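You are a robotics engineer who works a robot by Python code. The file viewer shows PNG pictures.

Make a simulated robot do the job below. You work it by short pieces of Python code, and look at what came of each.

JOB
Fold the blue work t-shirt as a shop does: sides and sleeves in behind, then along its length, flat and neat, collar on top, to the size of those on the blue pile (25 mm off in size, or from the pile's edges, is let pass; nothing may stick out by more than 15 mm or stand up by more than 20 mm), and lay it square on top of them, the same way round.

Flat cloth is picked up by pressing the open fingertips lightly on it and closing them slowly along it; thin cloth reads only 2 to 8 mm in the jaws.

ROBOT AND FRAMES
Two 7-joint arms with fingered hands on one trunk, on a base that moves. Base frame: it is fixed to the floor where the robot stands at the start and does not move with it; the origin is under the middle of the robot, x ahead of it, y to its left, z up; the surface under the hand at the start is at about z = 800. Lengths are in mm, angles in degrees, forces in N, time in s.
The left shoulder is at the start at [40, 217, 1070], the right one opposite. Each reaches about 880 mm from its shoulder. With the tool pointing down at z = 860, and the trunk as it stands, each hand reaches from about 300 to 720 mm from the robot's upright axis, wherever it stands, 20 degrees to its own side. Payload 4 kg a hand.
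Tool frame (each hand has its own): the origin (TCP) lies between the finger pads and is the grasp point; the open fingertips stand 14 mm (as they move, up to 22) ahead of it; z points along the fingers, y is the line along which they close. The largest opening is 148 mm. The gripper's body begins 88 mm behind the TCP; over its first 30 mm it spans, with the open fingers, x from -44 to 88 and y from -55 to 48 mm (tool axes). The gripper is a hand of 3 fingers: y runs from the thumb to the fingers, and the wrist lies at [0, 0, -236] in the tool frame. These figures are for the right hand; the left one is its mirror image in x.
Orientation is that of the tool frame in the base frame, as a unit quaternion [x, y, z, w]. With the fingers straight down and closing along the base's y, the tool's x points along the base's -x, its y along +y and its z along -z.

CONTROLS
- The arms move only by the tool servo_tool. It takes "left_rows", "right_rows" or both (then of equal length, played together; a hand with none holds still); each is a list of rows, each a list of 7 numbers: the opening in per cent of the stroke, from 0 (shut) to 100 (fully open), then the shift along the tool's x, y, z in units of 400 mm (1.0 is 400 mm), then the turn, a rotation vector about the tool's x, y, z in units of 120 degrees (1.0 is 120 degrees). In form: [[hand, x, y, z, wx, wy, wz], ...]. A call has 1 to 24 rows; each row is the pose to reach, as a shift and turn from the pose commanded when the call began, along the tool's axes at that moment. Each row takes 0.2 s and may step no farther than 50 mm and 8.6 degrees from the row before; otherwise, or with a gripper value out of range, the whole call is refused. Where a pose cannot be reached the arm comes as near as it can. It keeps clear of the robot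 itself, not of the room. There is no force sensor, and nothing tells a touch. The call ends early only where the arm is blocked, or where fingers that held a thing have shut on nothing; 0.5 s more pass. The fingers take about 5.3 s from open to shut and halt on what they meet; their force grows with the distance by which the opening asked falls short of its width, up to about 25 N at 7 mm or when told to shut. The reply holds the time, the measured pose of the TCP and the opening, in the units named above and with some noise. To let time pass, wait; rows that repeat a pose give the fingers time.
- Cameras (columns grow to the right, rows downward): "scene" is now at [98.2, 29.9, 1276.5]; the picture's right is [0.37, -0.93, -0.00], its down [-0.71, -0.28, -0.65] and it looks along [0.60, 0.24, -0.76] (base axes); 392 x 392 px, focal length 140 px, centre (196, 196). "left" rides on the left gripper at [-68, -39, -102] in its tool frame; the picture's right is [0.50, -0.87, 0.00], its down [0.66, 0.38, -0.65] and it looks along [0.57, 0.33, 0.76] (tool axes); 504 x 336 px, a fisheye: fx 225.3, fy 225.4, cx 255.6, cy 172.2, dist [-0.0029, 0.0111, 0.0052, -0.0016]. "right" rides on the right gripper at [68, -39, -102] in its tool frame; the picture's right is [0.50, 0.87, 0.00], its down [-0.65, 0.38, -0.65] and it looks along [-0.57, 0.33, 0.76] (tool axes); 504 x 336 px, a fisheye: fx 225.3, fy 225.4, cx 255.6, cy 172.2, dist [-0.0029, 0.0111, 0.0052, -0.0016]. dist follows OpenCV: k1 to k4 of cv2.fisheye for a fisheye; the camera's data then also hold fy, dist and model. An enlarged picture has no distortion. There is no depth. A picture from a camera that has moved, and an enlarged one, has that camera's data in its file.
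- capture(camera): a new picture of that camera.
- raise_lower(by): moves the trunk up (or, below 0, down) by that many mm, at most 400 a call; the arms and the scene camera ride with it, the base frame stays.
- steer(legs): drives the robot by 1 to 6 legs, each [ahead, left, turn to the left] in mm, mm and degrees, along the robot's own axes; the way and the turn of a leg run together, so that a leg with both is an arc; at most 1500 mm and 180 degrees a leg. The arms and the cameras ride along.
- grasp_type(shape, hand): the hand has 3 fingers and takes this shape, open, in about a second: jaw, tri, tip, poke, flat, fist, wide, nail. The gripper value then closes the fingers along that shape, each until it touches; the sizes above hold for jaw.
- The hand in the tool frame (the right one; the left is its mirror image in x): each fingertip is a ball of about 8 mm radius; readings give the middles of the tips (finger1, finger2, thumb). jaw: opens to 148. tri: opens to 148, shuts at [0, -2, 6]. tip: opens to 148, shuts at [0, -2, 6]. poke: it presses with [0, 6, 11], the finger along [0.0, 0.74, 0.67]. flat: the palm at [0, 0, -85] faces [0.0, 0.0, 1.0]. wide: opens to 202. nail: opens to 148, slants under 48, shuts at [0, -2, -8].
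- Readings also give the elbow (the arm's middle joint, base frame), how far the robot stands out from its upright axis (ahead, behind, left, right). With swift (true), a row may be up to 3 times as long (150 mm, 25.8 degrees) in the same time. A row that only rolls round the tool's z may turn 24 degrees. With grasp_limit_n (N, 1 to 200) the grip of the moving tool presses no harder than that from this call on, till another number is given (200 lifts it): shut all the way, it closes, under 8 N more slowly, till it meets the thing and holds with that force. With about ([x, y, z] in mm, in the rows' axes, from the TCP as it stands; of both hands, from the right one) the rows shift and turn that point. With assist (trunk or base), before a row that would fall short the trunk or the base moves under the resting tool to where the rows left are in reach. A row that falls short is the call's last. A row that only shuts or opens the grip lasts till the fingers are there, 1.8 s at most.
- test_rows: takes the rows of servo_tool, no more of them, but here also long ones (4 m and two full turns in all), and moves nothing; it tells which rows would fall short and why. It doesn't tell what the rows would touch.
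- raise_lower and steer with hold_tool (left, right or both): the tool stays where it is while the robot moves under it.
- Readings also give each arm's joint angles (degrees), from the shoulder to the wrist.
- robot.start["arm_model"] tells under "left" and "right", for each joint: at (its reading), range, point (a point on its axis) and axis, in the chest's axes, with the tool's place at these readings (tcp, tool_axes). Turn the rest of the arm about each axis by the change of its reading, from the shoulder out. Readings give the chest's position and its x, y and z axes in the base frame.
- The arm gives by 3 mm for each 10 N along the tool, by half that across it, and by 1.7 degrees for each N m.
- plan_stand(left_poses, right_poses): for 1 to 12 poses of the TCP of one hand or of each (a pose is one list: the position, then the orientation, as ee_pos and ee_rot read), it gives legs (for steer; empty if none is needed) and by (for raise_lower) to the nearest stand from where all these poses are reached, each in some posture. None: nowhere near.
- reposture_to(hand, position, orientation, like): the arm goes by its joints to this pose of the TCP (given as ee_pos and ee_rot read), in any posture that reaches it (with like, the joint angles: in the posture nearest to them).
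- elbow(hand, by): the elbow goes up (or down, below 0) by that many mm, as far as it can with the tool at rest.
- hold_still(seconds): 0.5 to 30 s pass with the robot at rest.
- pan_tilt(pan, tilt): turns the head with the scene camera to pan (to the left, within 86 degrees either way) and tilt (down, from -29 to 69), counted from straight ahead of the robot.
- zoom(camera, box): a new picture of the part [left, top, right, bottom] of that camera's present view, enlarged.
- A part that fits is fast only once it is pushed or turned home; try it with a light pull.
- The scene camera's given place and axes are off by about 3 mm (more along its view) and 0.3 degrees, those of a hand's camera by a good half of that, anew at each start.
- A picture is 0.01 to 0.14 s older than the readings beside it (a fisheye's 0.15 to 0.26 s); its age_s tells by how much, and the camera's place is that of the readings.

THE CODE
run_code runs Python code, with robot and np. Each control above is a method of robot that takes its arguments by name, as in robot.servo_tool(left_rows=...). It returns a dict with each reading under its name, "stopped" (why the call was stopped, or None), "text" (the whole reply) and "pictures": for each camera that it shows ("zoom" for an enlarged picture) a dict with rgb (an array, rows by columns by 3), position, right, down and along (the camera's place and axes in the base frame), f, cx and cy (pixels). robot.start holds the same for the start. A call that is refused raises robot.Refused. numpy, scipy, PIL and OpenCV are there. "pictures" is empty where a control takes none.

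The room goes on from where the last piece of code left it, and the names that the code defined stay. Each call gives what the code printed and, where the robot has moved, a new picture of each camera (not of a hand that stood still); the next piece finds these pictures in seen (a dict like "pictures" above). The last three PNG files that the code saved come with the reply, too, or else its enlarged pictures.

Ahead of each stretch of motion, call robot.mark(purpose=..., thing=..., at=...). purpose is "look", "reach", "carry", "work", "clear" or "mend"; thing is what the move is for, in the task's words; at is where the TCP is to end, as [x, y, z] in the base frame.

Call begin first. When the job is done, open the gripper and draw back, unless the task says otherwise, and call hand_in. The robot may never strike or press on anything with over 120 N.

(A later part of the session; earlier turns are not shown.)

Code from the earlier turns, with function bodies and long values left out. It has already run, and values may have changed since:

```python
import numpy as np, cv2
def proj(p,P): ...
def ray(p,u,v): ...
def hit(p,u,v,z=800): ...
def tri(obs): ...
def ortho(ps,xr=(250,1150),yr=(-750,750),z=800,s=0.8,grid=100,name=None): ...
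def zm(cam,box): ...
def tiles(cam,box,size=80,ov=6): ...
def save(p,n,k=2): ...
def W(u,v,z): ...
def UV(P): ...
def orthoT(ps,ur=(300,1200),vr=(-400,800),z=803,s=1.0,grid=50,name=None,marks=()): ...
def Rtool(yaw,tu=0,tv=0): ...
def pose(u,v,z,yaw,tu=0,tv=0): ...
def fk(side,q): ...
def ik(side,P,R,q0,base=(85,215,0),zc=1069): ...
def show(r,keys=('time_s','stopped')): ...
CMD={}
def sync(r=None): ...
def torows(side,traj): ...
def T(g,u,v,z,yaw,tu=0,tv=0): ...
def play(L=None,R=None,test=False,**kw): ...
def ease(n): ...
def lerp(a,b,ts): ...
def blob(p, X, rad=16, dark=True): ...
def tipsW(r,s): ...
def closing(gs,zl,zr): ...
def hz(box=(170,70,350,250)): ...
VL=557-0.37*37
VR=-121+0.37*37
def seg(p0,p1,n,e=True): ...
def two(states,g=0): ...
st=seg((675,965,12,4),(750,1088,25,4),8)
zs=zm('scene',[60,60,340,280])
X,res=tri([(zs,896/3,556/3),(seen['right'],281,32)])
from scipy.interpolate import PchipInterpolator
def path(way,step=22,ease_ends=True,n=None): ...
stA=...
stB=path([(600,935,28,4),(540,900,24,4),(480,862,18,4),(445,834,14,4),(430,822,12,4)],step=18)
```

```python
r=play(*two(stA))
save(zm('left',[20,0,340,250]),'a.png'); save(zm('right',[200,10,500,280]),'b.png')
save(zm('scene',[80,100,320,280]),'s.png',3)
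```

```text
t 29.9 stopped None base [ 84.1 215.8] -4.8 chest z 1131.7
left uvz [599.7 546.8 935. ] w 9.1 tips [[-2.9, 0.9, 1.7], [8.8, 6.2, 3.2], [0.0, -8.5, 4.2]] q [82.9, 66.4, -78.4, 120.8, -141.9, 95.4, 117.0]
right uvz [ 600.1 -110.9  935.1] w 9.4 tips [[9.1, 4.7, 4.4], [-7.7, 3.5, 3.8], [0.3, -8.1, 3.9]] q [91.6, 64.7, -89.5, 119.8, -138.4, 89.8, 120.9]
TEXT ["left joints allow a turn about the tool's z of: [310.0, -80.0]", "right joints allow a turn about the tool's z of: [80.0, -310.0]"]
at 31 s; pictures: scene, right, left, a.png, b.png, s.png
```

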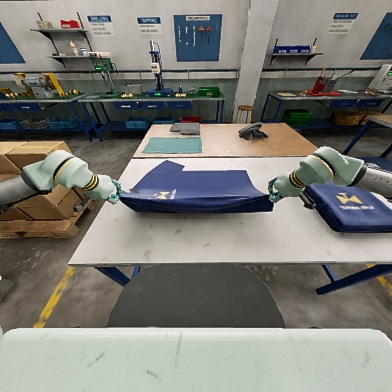

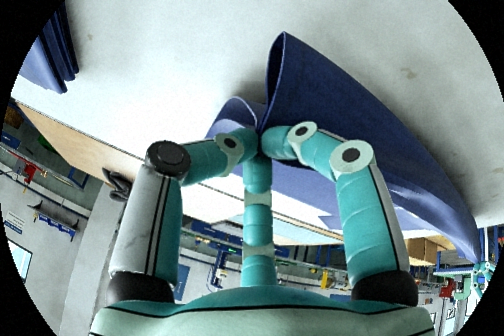

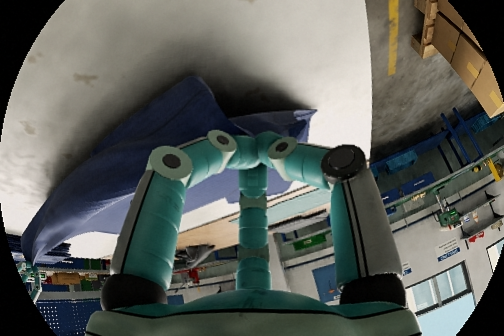

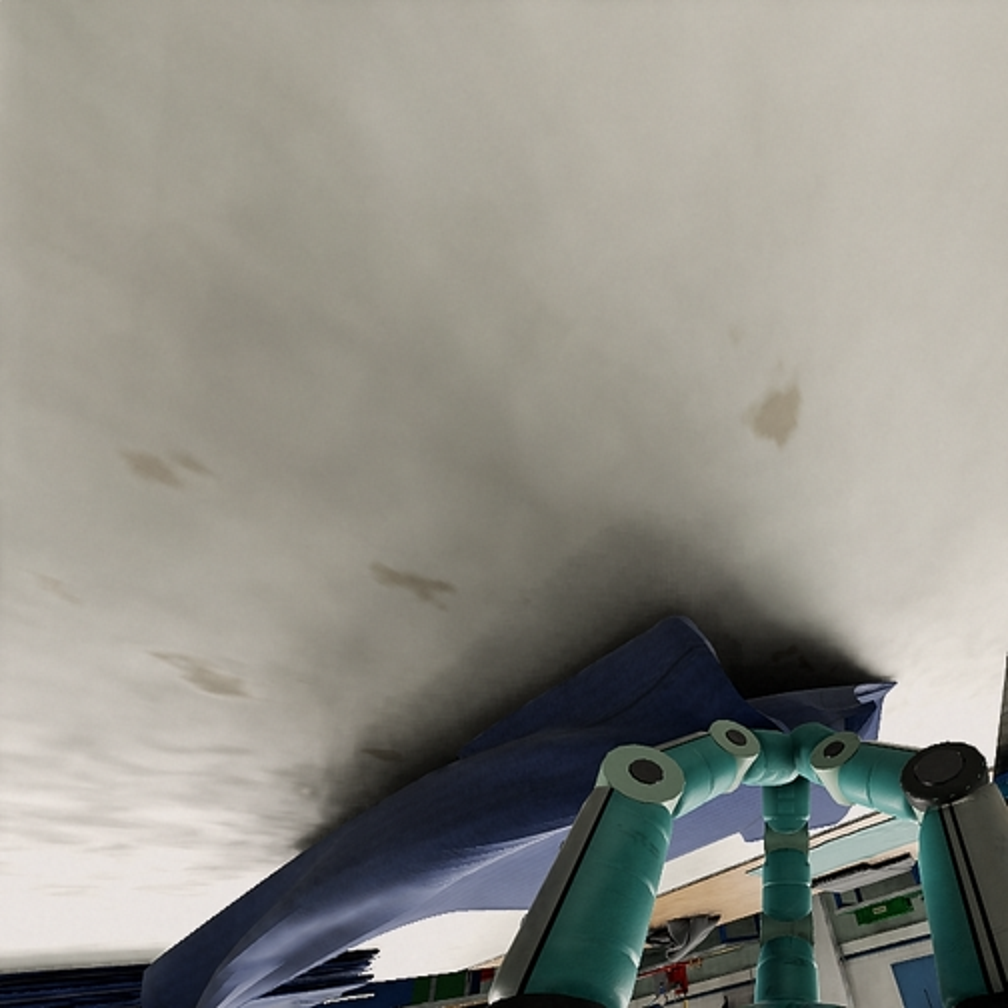

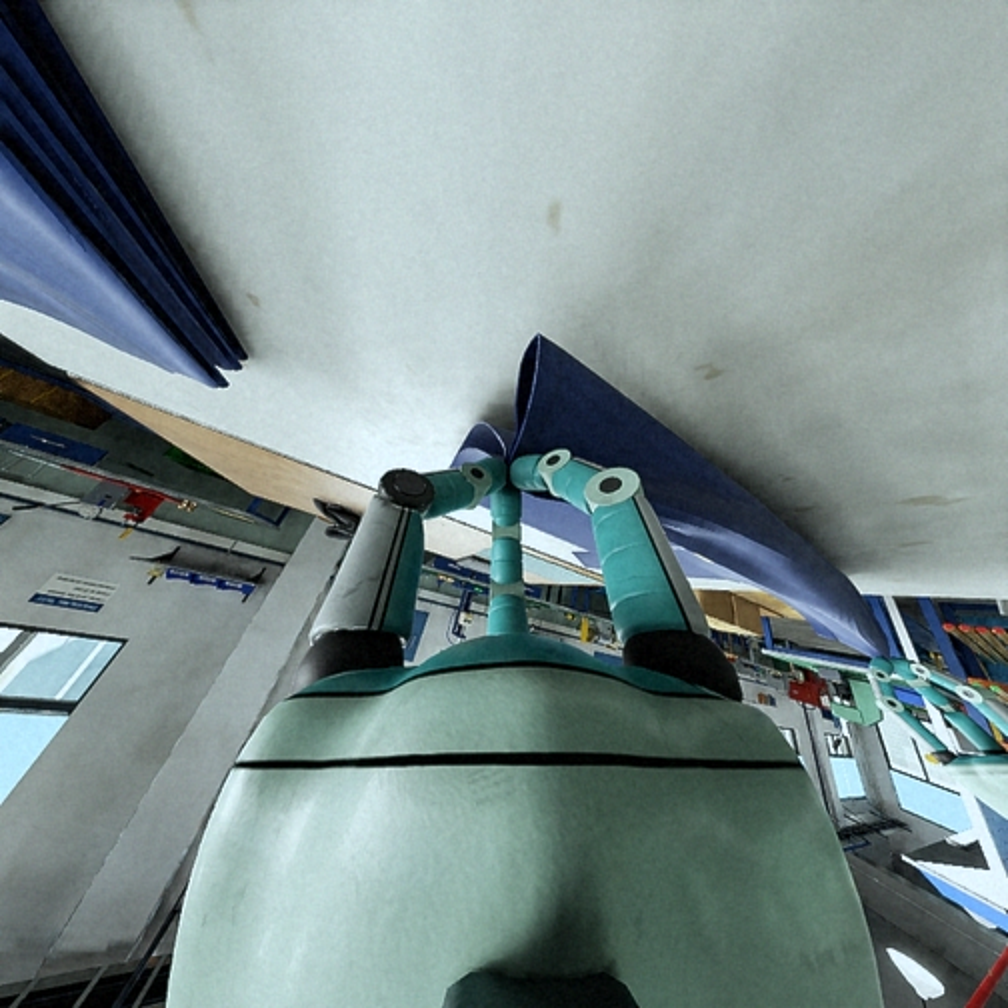

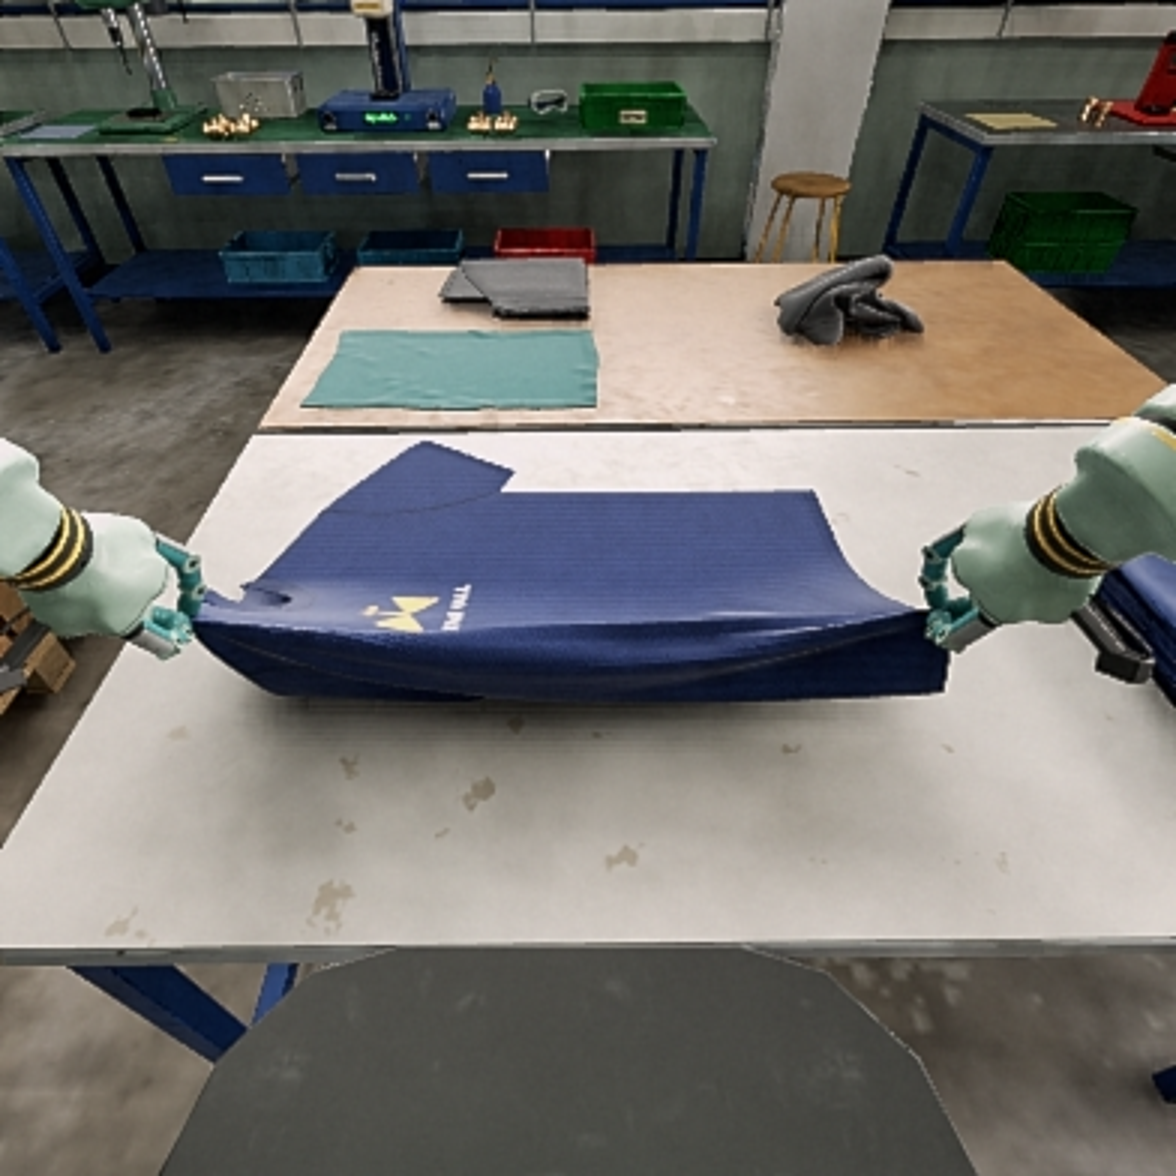

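```python
r=play(*two(stB))
save(zm('scene',[80,130,320,290]),'s.png',3)
hz();
Tn=tiles('scene',[65,150,330,280],72); orthoT(Tn,ur=(330,1000),vr=(-250,700),s=1.25,name='t.png');
```

```text
t 33.8 stopped None base [ 84.1 215.8] -4.8 chest z 1131.5
left uvz [428.9 547.1 822. ] w 8.8 tips [[-2.9, 0.9, 1.7], [9.1, 6.9, 3.9], [0.0, -8.5, 4.2]] q [66.8, 77.1, -83.2, 140.2, -145.1, 94.5, 127.6]
right uvz [ 429.3 -110.3  822.5] w 9.4 tips [[9.1, 4.7, 4.4], [-7.7, 3.5, 3.8], [-0.3, -8.4, 3.4]] q [77.0, 75.1, -94.3, 139.4, -143.3, 91.4, 130.1]
TEXT ["left joints allow a turn about the tool's z of: [310.0, -50.0]", "right joints allow a turn about the tool's z of: [40.0, -320.0]"]
at 37 s; pictures: scene, right, left, s.png, hz.png, t.png
```

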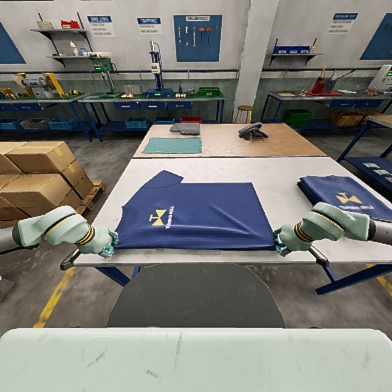

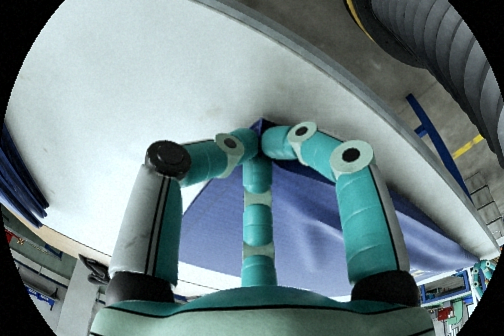

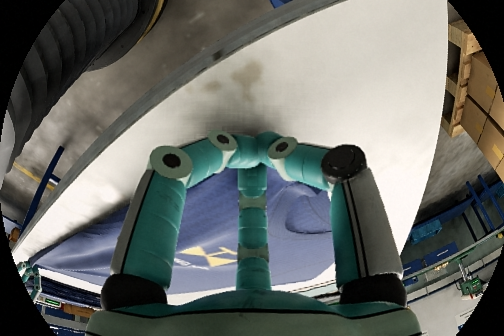

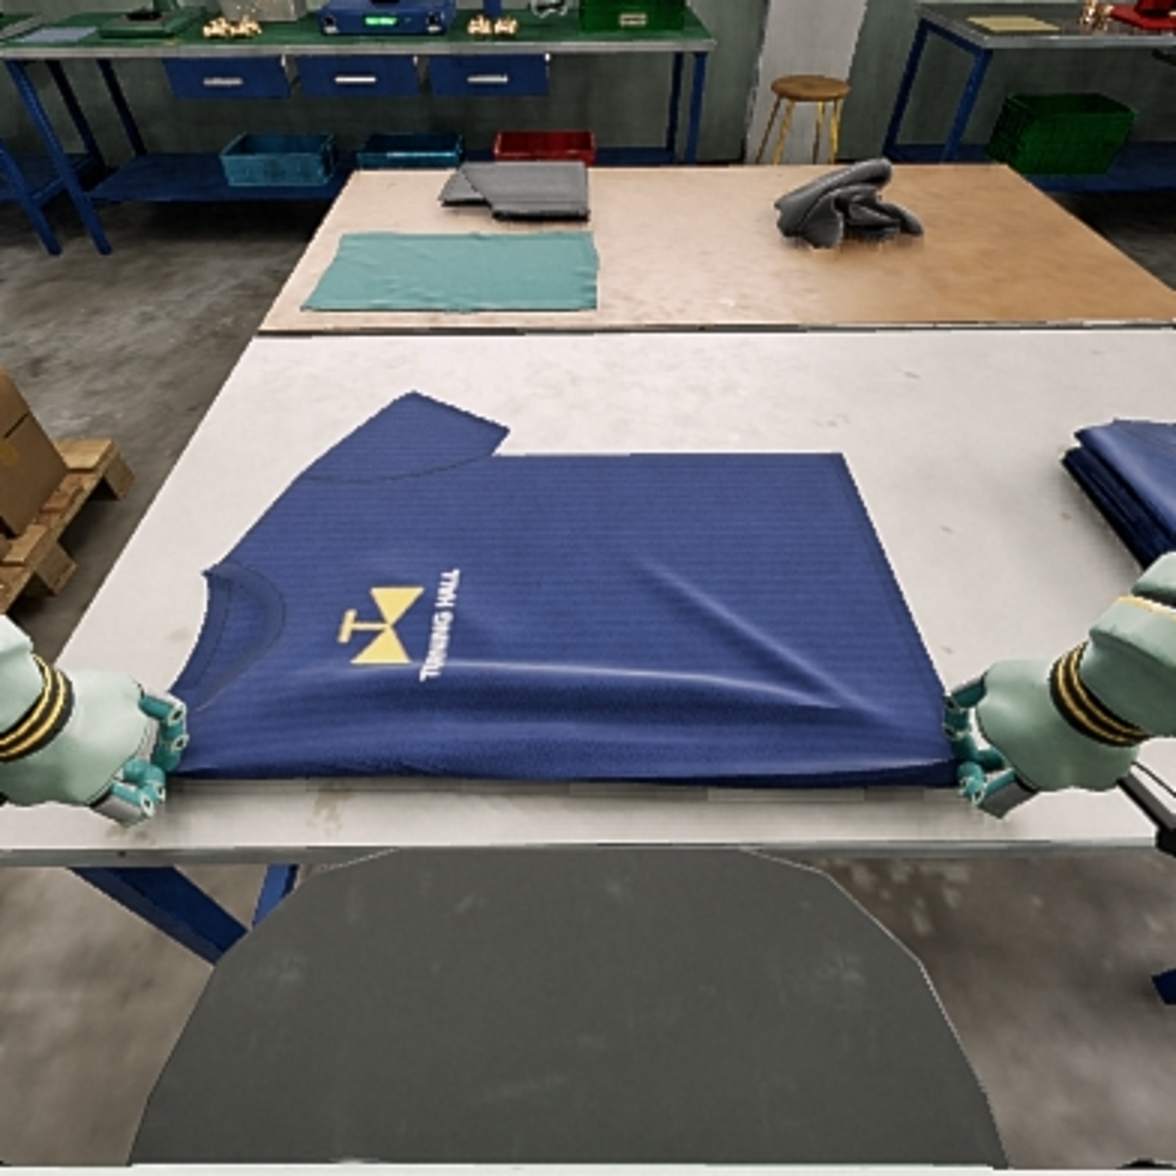

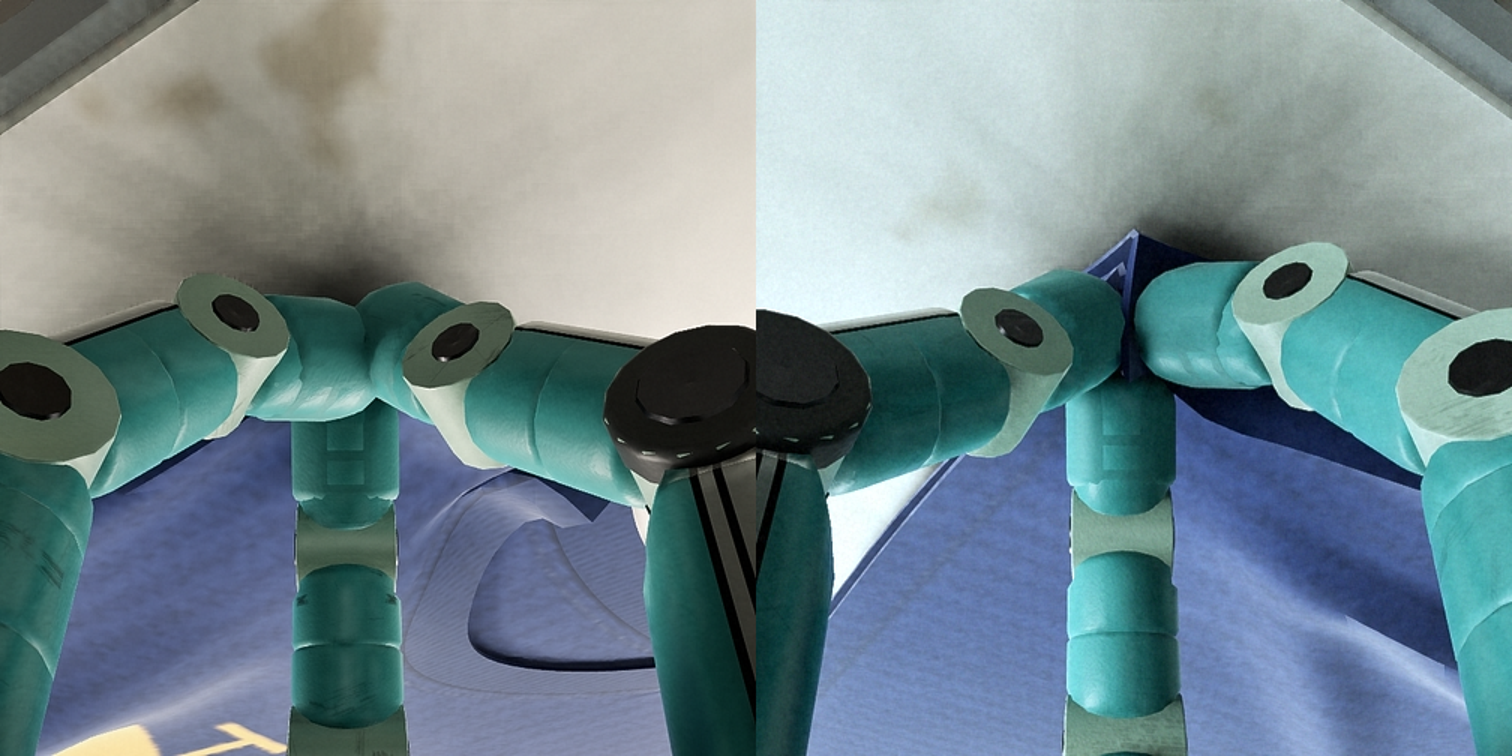

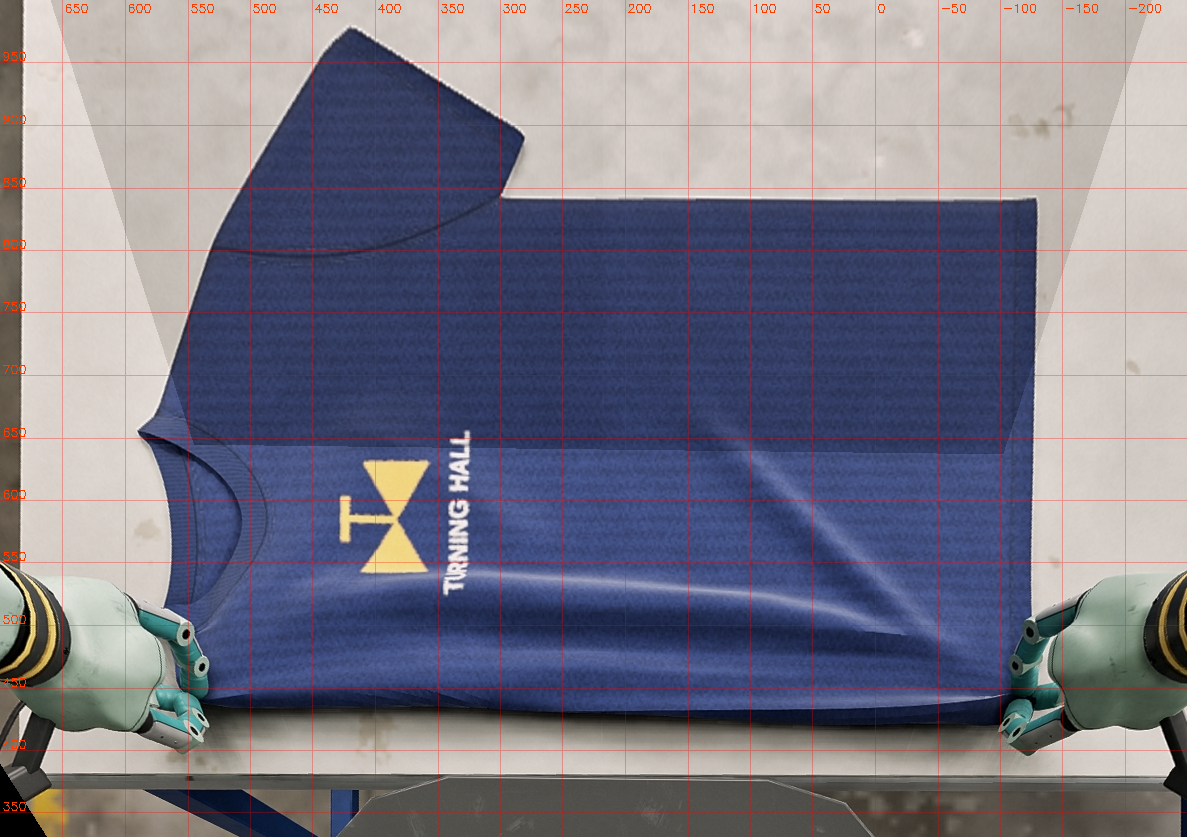

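```python
robot.mark(purpose='clear',thing='blue work t-shirt',at=list(W(470,565,880)))
seq=[(4,430,821,12,2),(8,430,821,12,1),(12,429,821,12,1),(16,428,822,12,2),(20,427,824,11,5),(24,427,830,10,10),(28,430,842,8,15),(32,440,860,6,18),(36,460,880,4,18)]
L=[T(g,u,VL+s,z,180,tu) for g,u,z,tu,s in seq]; R=[T(g,u,VR-s,z,0,tu) for g,u,z,tu,s in seq]
r=play(L,R)
save(zm('scene',[80,130,320,290]),'s.png',3)
hz((100,20,400,320));
Tn=tiles('scene',[65,150,330,280],72); orthoT(Tn,ur=(330,1000),vr=(-250,700),s=1.25,name='t.png');
```

```text
t 39.9 stopped None base [ 84.1 215.8] -4.8 chest z 1128.1
left uvz [460.3 561.1 879.5] w 53.0 tips [[-30.4, 17.2, 7.2], [30.3, 16.9, 5.9], [-0.4, -35.1, 5.8]] q [80.2, 73.5, -81.0, 128.9, -130.6, 108.3, 111.2]
right uvz [ 460.2 -125.3  879.5] w 53.6 tips [[30.3, 16.6, 6.5], [-29.9, 17.5, 6.4], [0.4, -34.8, 5.4]] q [91.1, 71.5, -94.0, 128.1, -127.1, 103.0, 114.3]
TEXT ["left joints allow a turn about the tool's z of: [290.0, -60.0]", "right joints allow a turn about the tool's z of: [60.0, -300.0]"]
at 40 s; pictures: scene, right, left, s.png, hz.png, t.png
```

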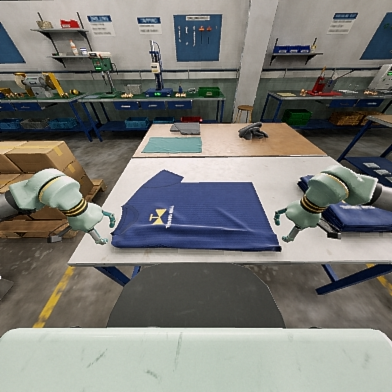

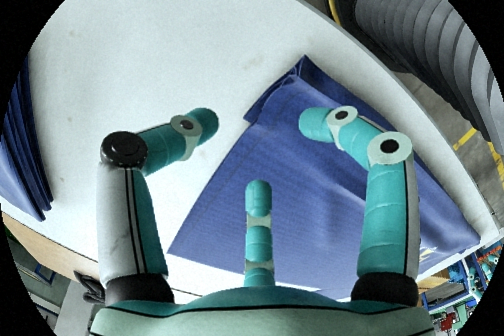

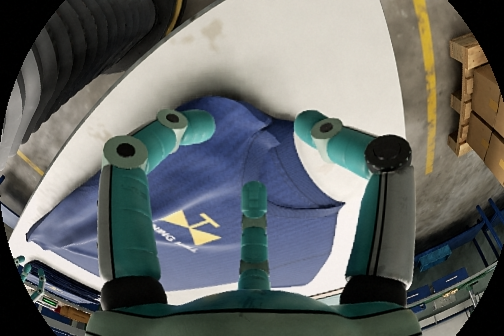

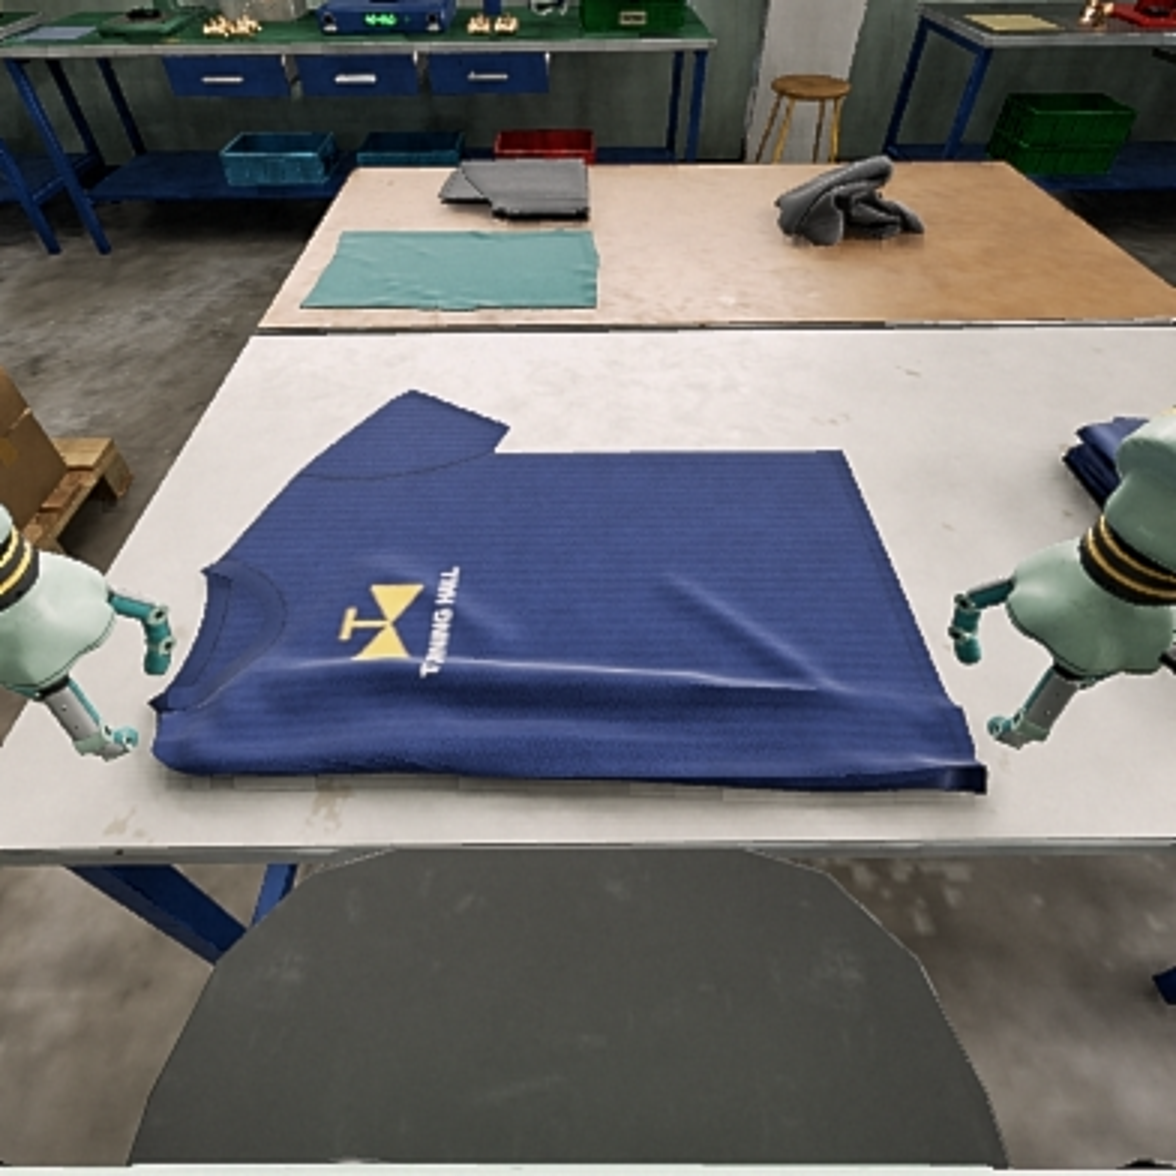

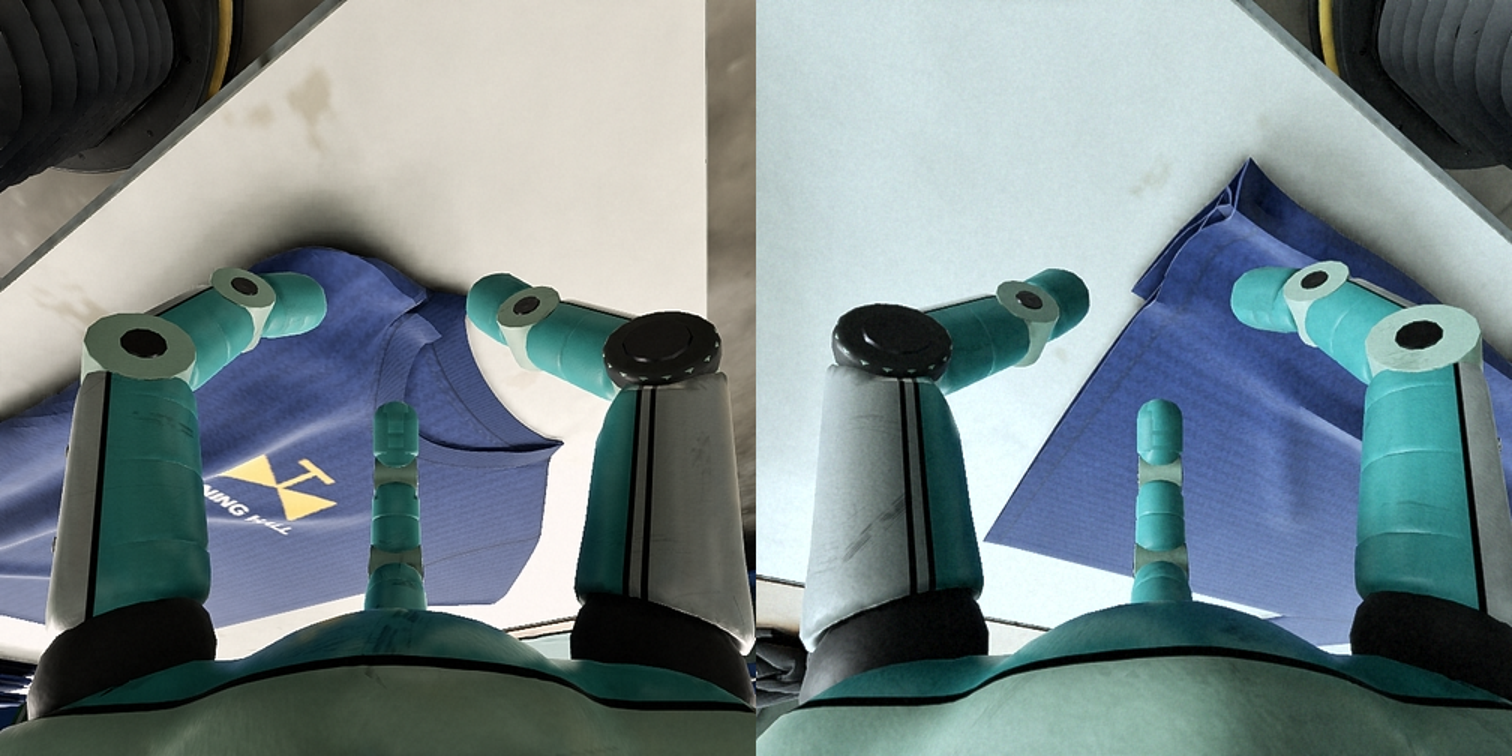

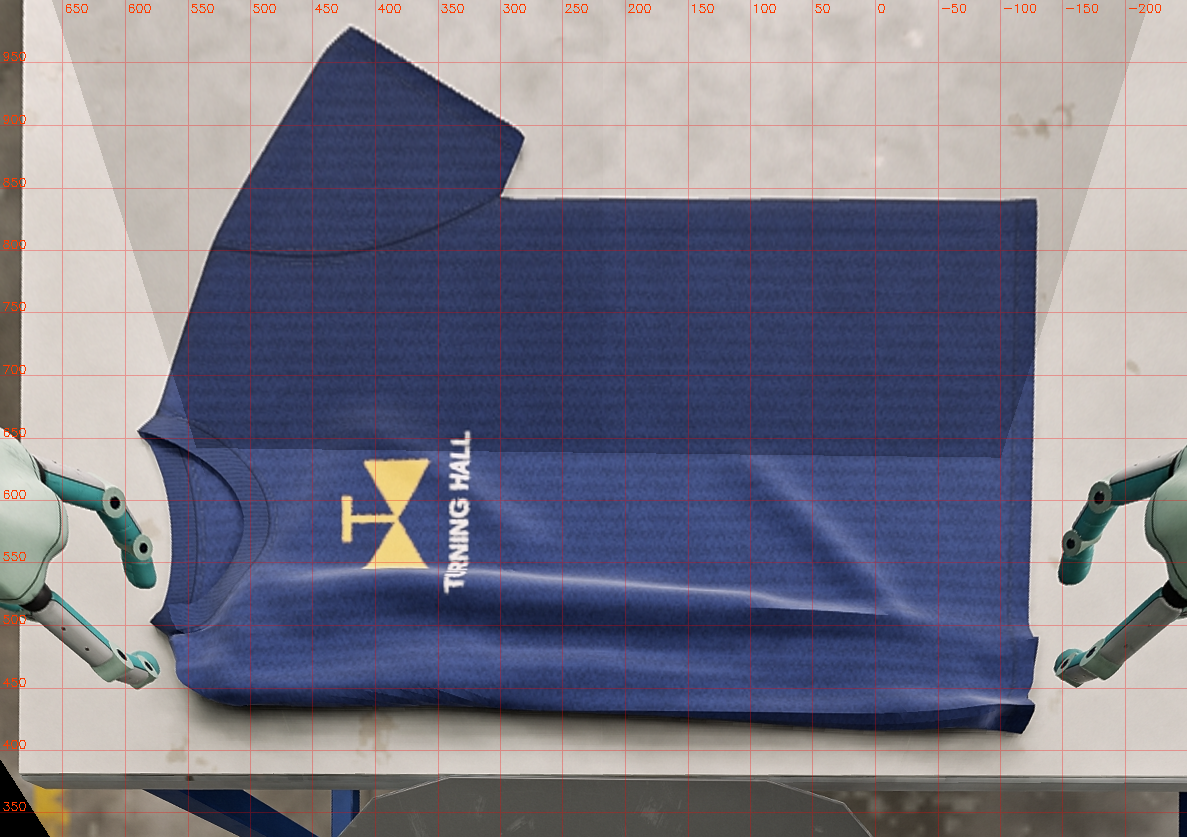

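```python
S4=dict(seen)
a=zm('right',[225,40,345,160]); save(a,'a.png')
b=zm('left',[170,70,360,260]); save(b,'b.png')
c=zm('right',[300,130,490,300]); save(c,'c.png')
```

```text
at 40 s; pictures: a.png, b.png, c.png
```

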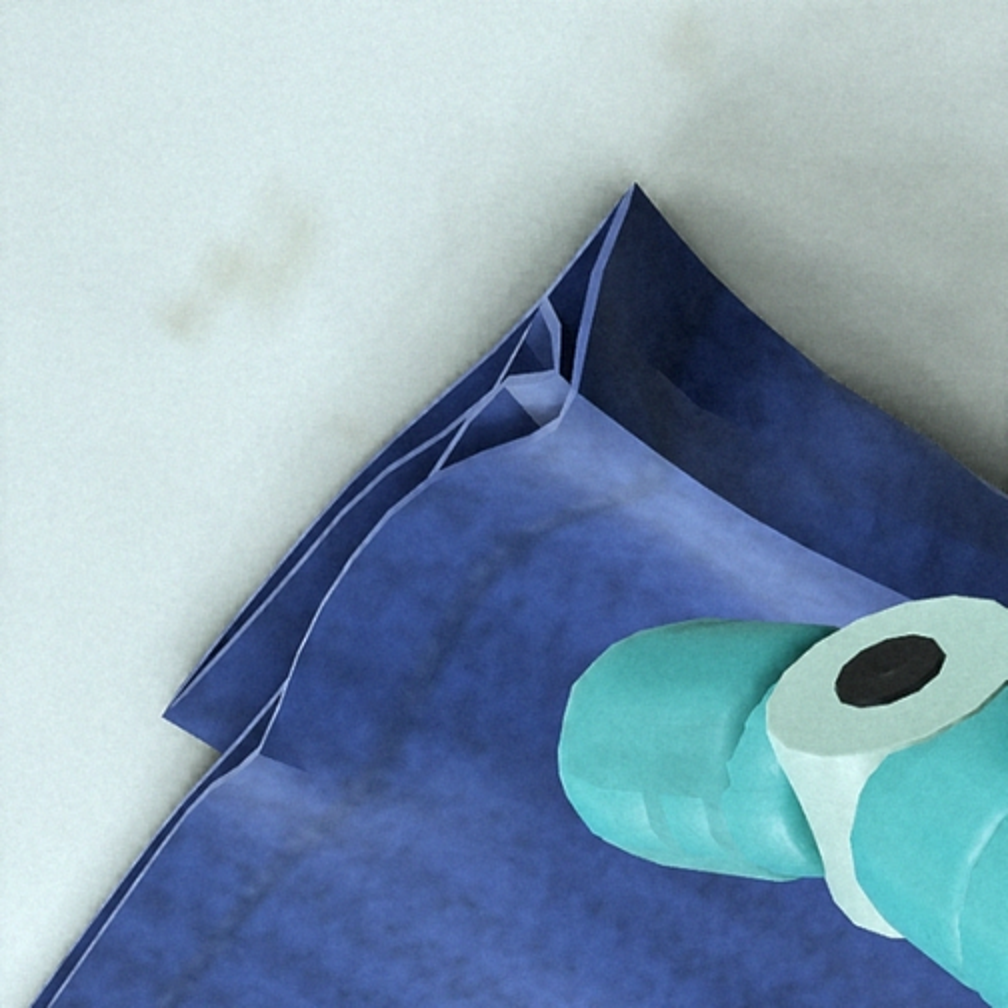

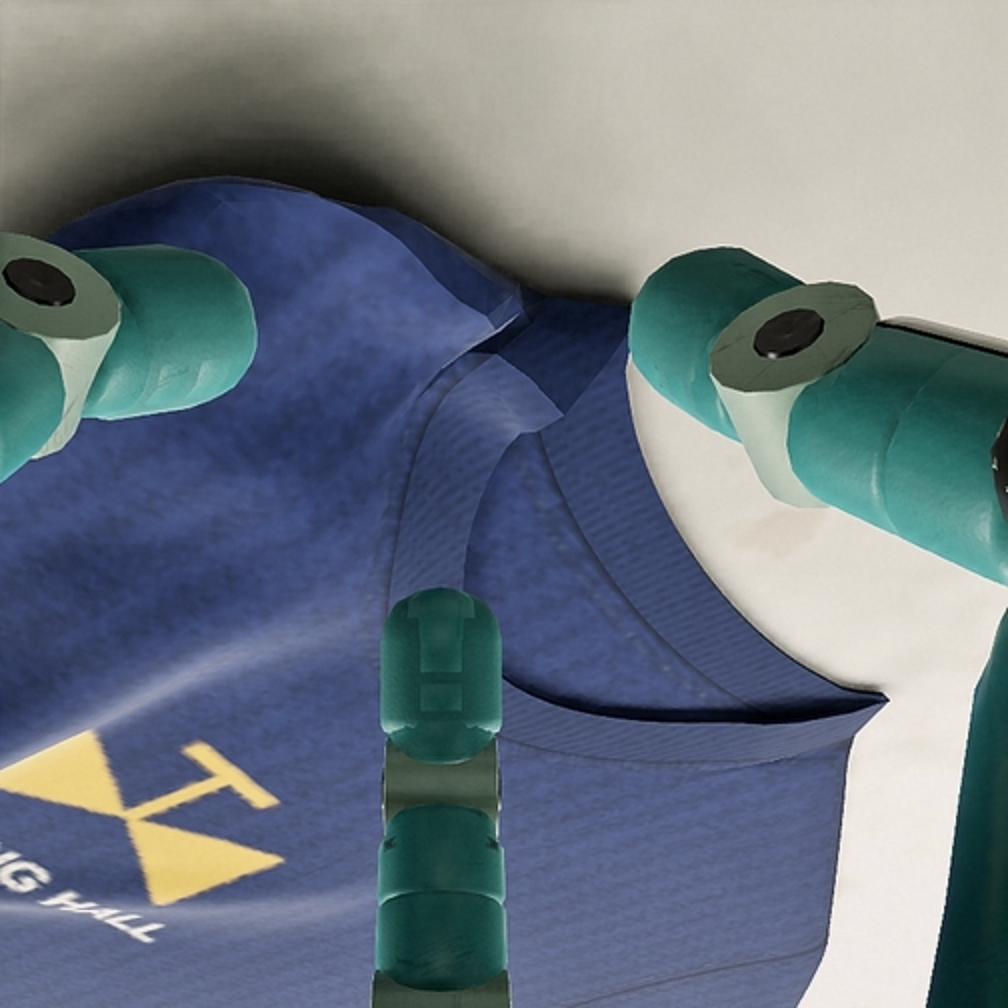

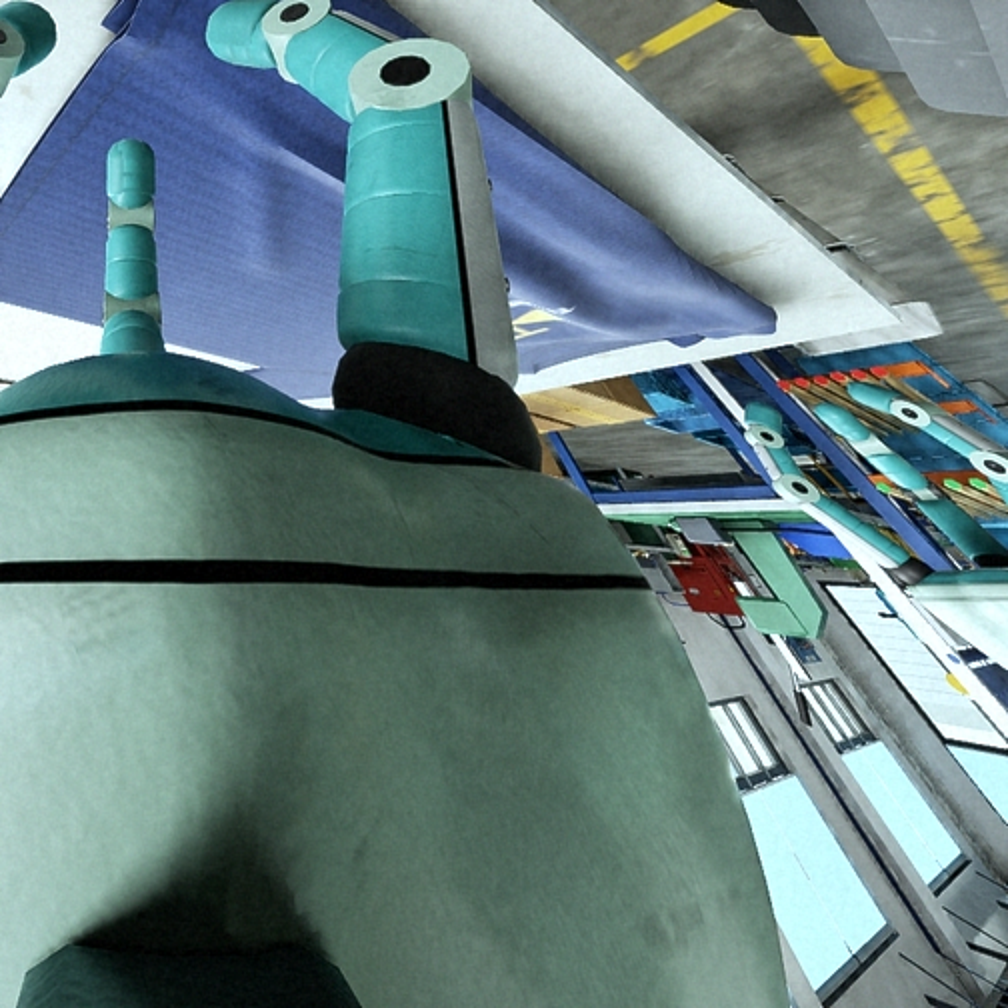

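```python
sa=zm('scene',[240,205,305,270]); sb=zm('scene',[100,195,175,270])
save(sa,'sa.png',3); save(sb,'sb.png',3)
print('flap corner',UV(hit(a,163/2,715/2,801)),'fold corner',UV(hit(a,635/2,185/2,801)),UV(hit(a,635/2,185/2,806)))
print('far hem corner',UV(hit(S4['right'],168,253,802)))
```

```text
flap corner [ 485.3 -128.7  801. ] fold corner [ 407.1 -115.5  801. ] [ 406.5 -116.9  806. ]
far hem corner [ 828.3 -123.3  802. ]
at 40 s; pictures: sa.png, sb.png
```

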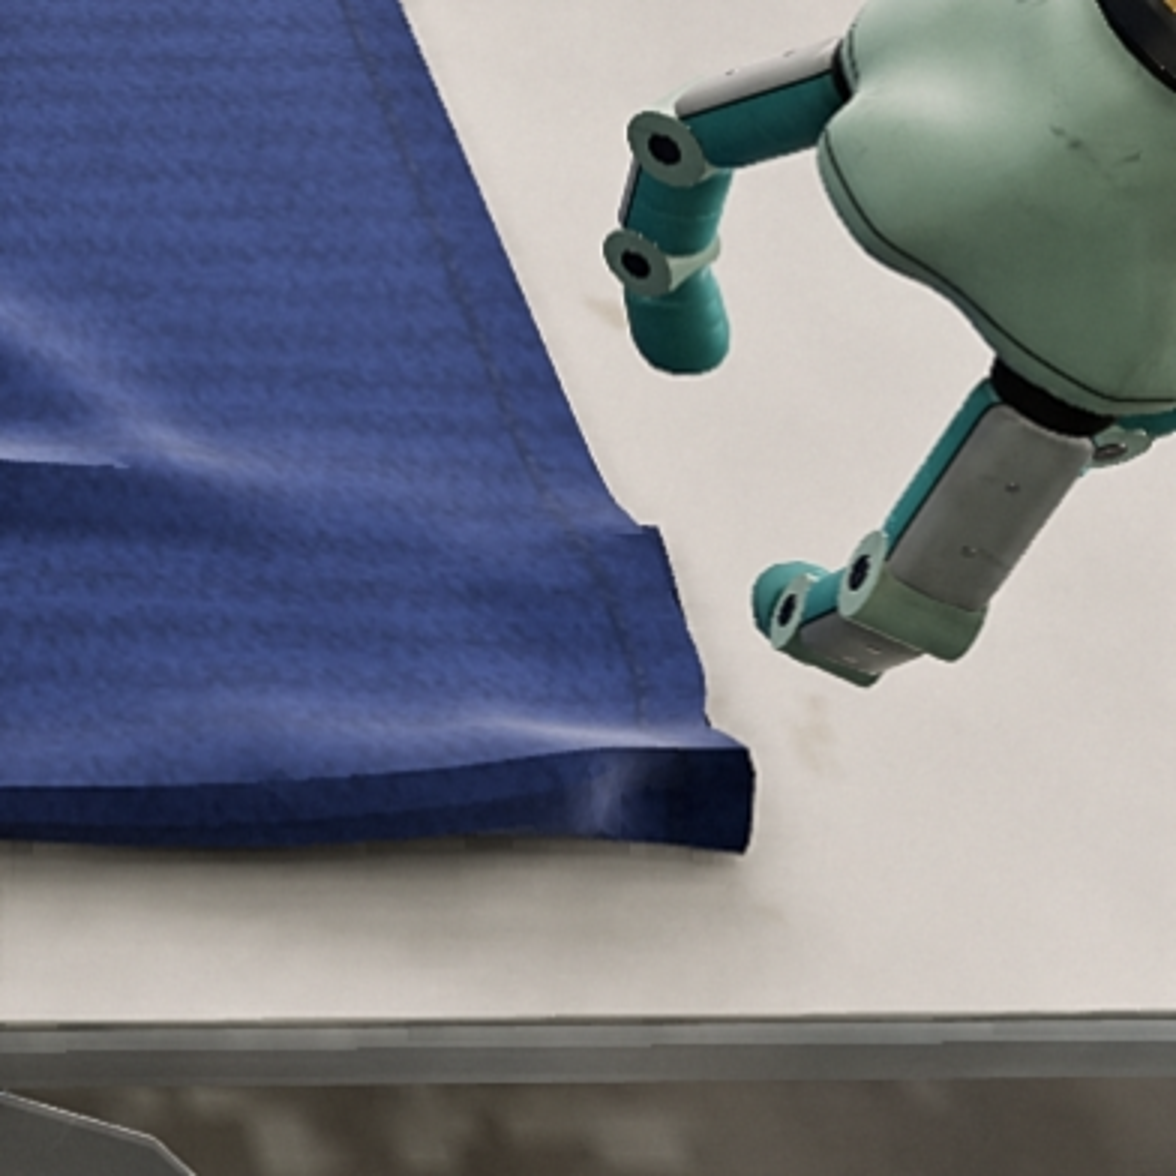

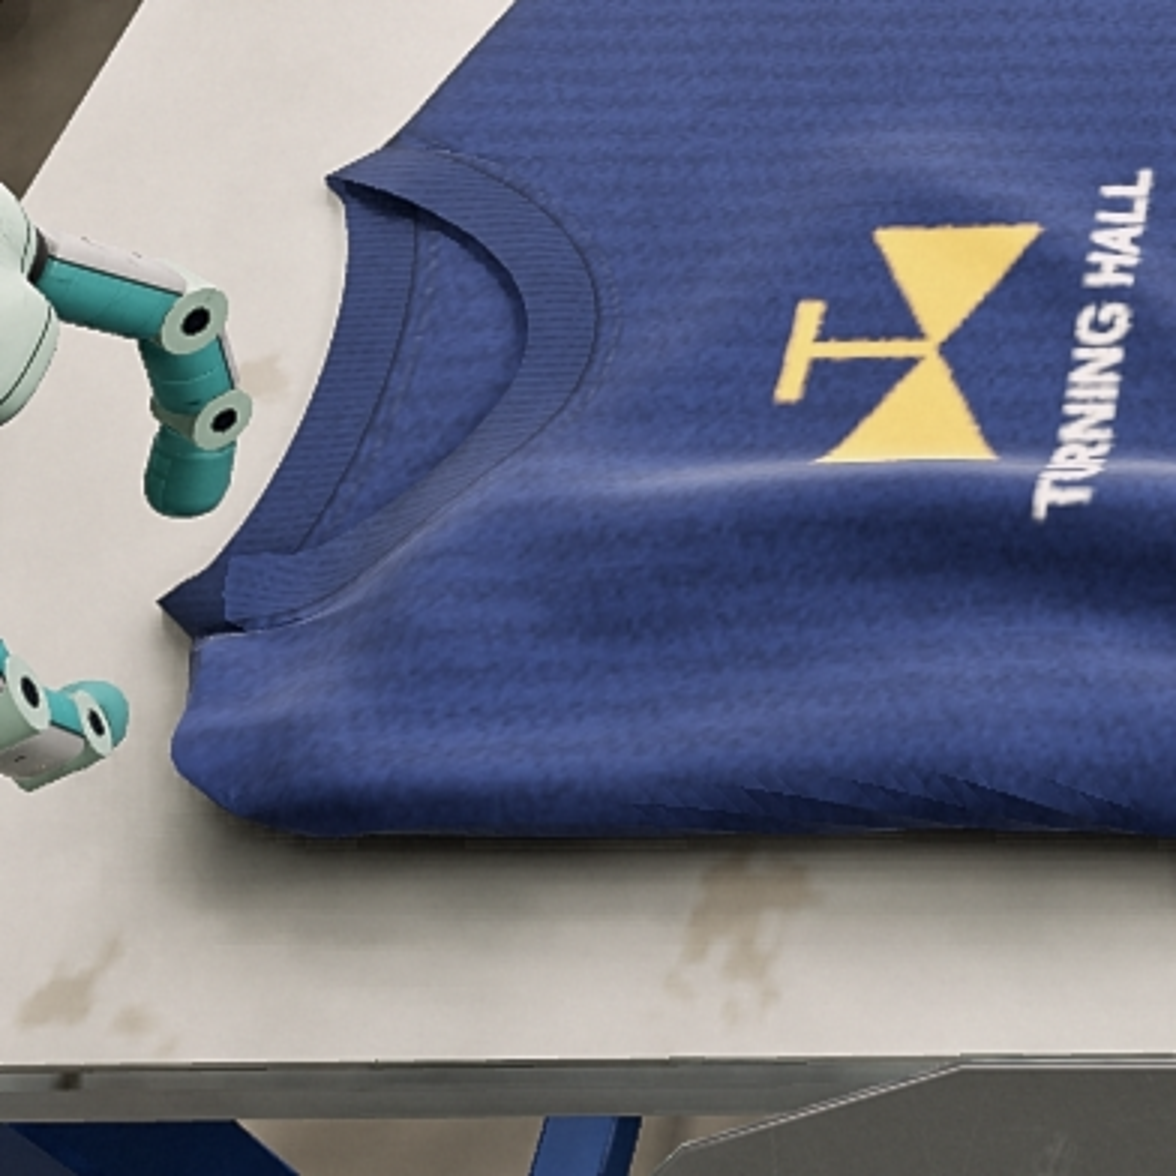

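```python
for nm,o in [('hem corner',[(a,635/2,185/2),(sa,745/3,853/3)]),('hem apex',[(a,575/2,390/2),(sa,750/3,748/3)]),('flap corner',[(a,163/2,715/2),(sa,657/3,527/3)]),
  ('collar far',[(b,888/2,699/2),(sb,326/3,178/3)]),('collar near',[(b,563/2,415/2),(sb,226/3,560/3)]),
  ('logo far-top',[(b,283/2,860/2),(sb,874/3,230/3)]),('logo far-bot',[(b,158/2,908/2),(sb,1043/3,225/3)]),('logo near-top',[(b,92/2,732/2),(sb,815/3,462/3)]),('logo c',[(b,128/2,818/2),(sb,935/3,349/3)]),
  ('tuft',[(b,520/2,315/2),(sb,200/3,640/3)])]:
    X,res=tri(o); print(nm,UV(X),res)
```

```text
hem corner [ 409.3 -115.8  805.7] [array([-4.8, 16.3]), array([2.9, 4.5])]
hem apex [ 423.7 -114.9  824.3] [array([-5.5, 15.7]), array([2.4, 4.6])]
flap corner [ 487.  -129.   803.8] [array([-4.9, 10.2]), array([0.7, 4.2])]
collar far [663.5 596.9 794.7] [array([-1.5, -1.3]), array([-0.6, -0.9])]
collar near [511.6 562.9 808.6] [array([0.6, 1.1]), array([0. , 0.6])]
logo far-top [628.2 408.1 806. ] [array([0.6, 0.8]), array([0.2, 0.6])]
logo far-bot [629.1 355.4 806.9] [array([0.4, 0.4]), array([0.1, 0.4])]
logo near-top [541.6 408.1 808.2] [array([0.5, 0.7]), array([0. , 0.5])]
logo c [583.8 381.9 804.2] [array([0.4, 0.4]), array([0.1, 0.4])]
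tuft [490.7 564.5 801.8] [array([1.1, 2.1]), array([-0.1,  1.1])]
at 40 s; pictures: none, as the robot has not moved
```

```python
UF=706; W0=36; r_=8+0.74*W0
VL0=535+0.5*r_; VR0=-102-0.5*r_
l0=UV(CMD['left'][0]); r0=UV(CMD['right'][0])
L=[];R=[]
for t in ease(9):
    z=880-30*max(0,(t-0.5)/0.5)**2
    L.append(T(W0,l0[0]+(UF-l0[0])*t,l0[1]+(VL0-l0[1])*t,z,180,4*(1-t))); R.append(T(W0,r0[0]+(UF-r0[0])*t,r0[1]+(VR0-r0[1])*t,z,0,4*(1-t)))
robot.mark(purpose='reach',thing='blue work t-shirt, far fold line at shoulder and hem',at=list(W(UF,VL0,814)))
r=play(L,R)
ra=zm('right',[170,0,400,230]); la=zm('left',[120,0,370,250])
orthoT([seen['right'],ra],ur=(600,880),vr=(-220,30),z=802,s=3,name='r.png',marks=[(UF,VR0),(UF-30,-102),(UF+30,-102)]);
orthoT([seen['left'],la],ur=(600,880),vr=(400,650),z=802,s=3,name='l.png',marks=[(UF,VL0),(UF-30,535),(UF+30,535)]);
```

```text
t 42.7 stopped None base [ 84.1 215.8] -4.8 chest z 1129.9
left uvz [706.5 552.5 847.9] w 53.0 tips [[-30.4, 17.2, 7.2], [30.3, 16.9, 5.9], [-0.4, -35.1, 5.8]] q [84.6, 37.8, -87.3, 59.4, -126.7, 105.3, 79.0]
right uvz [ 706.6 -119.6  848.8] w 53.8 tips [[30.3, 16.6, 6.5], [-29.9, 17.5, 6.4], [0.4, -34.8, 5.4]] q [88.7, 35.4, -96.7, 57.3, -117.9, 99.9, 80.6]
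TEXT ["left joints allow a turn about the tool's z of: [250.0, -110.0]", "right joints allow a turn about the tool's z of: [100.0, -250.0]"]
at 43 s; pictures: scene, right, left, r.png, l.png
```

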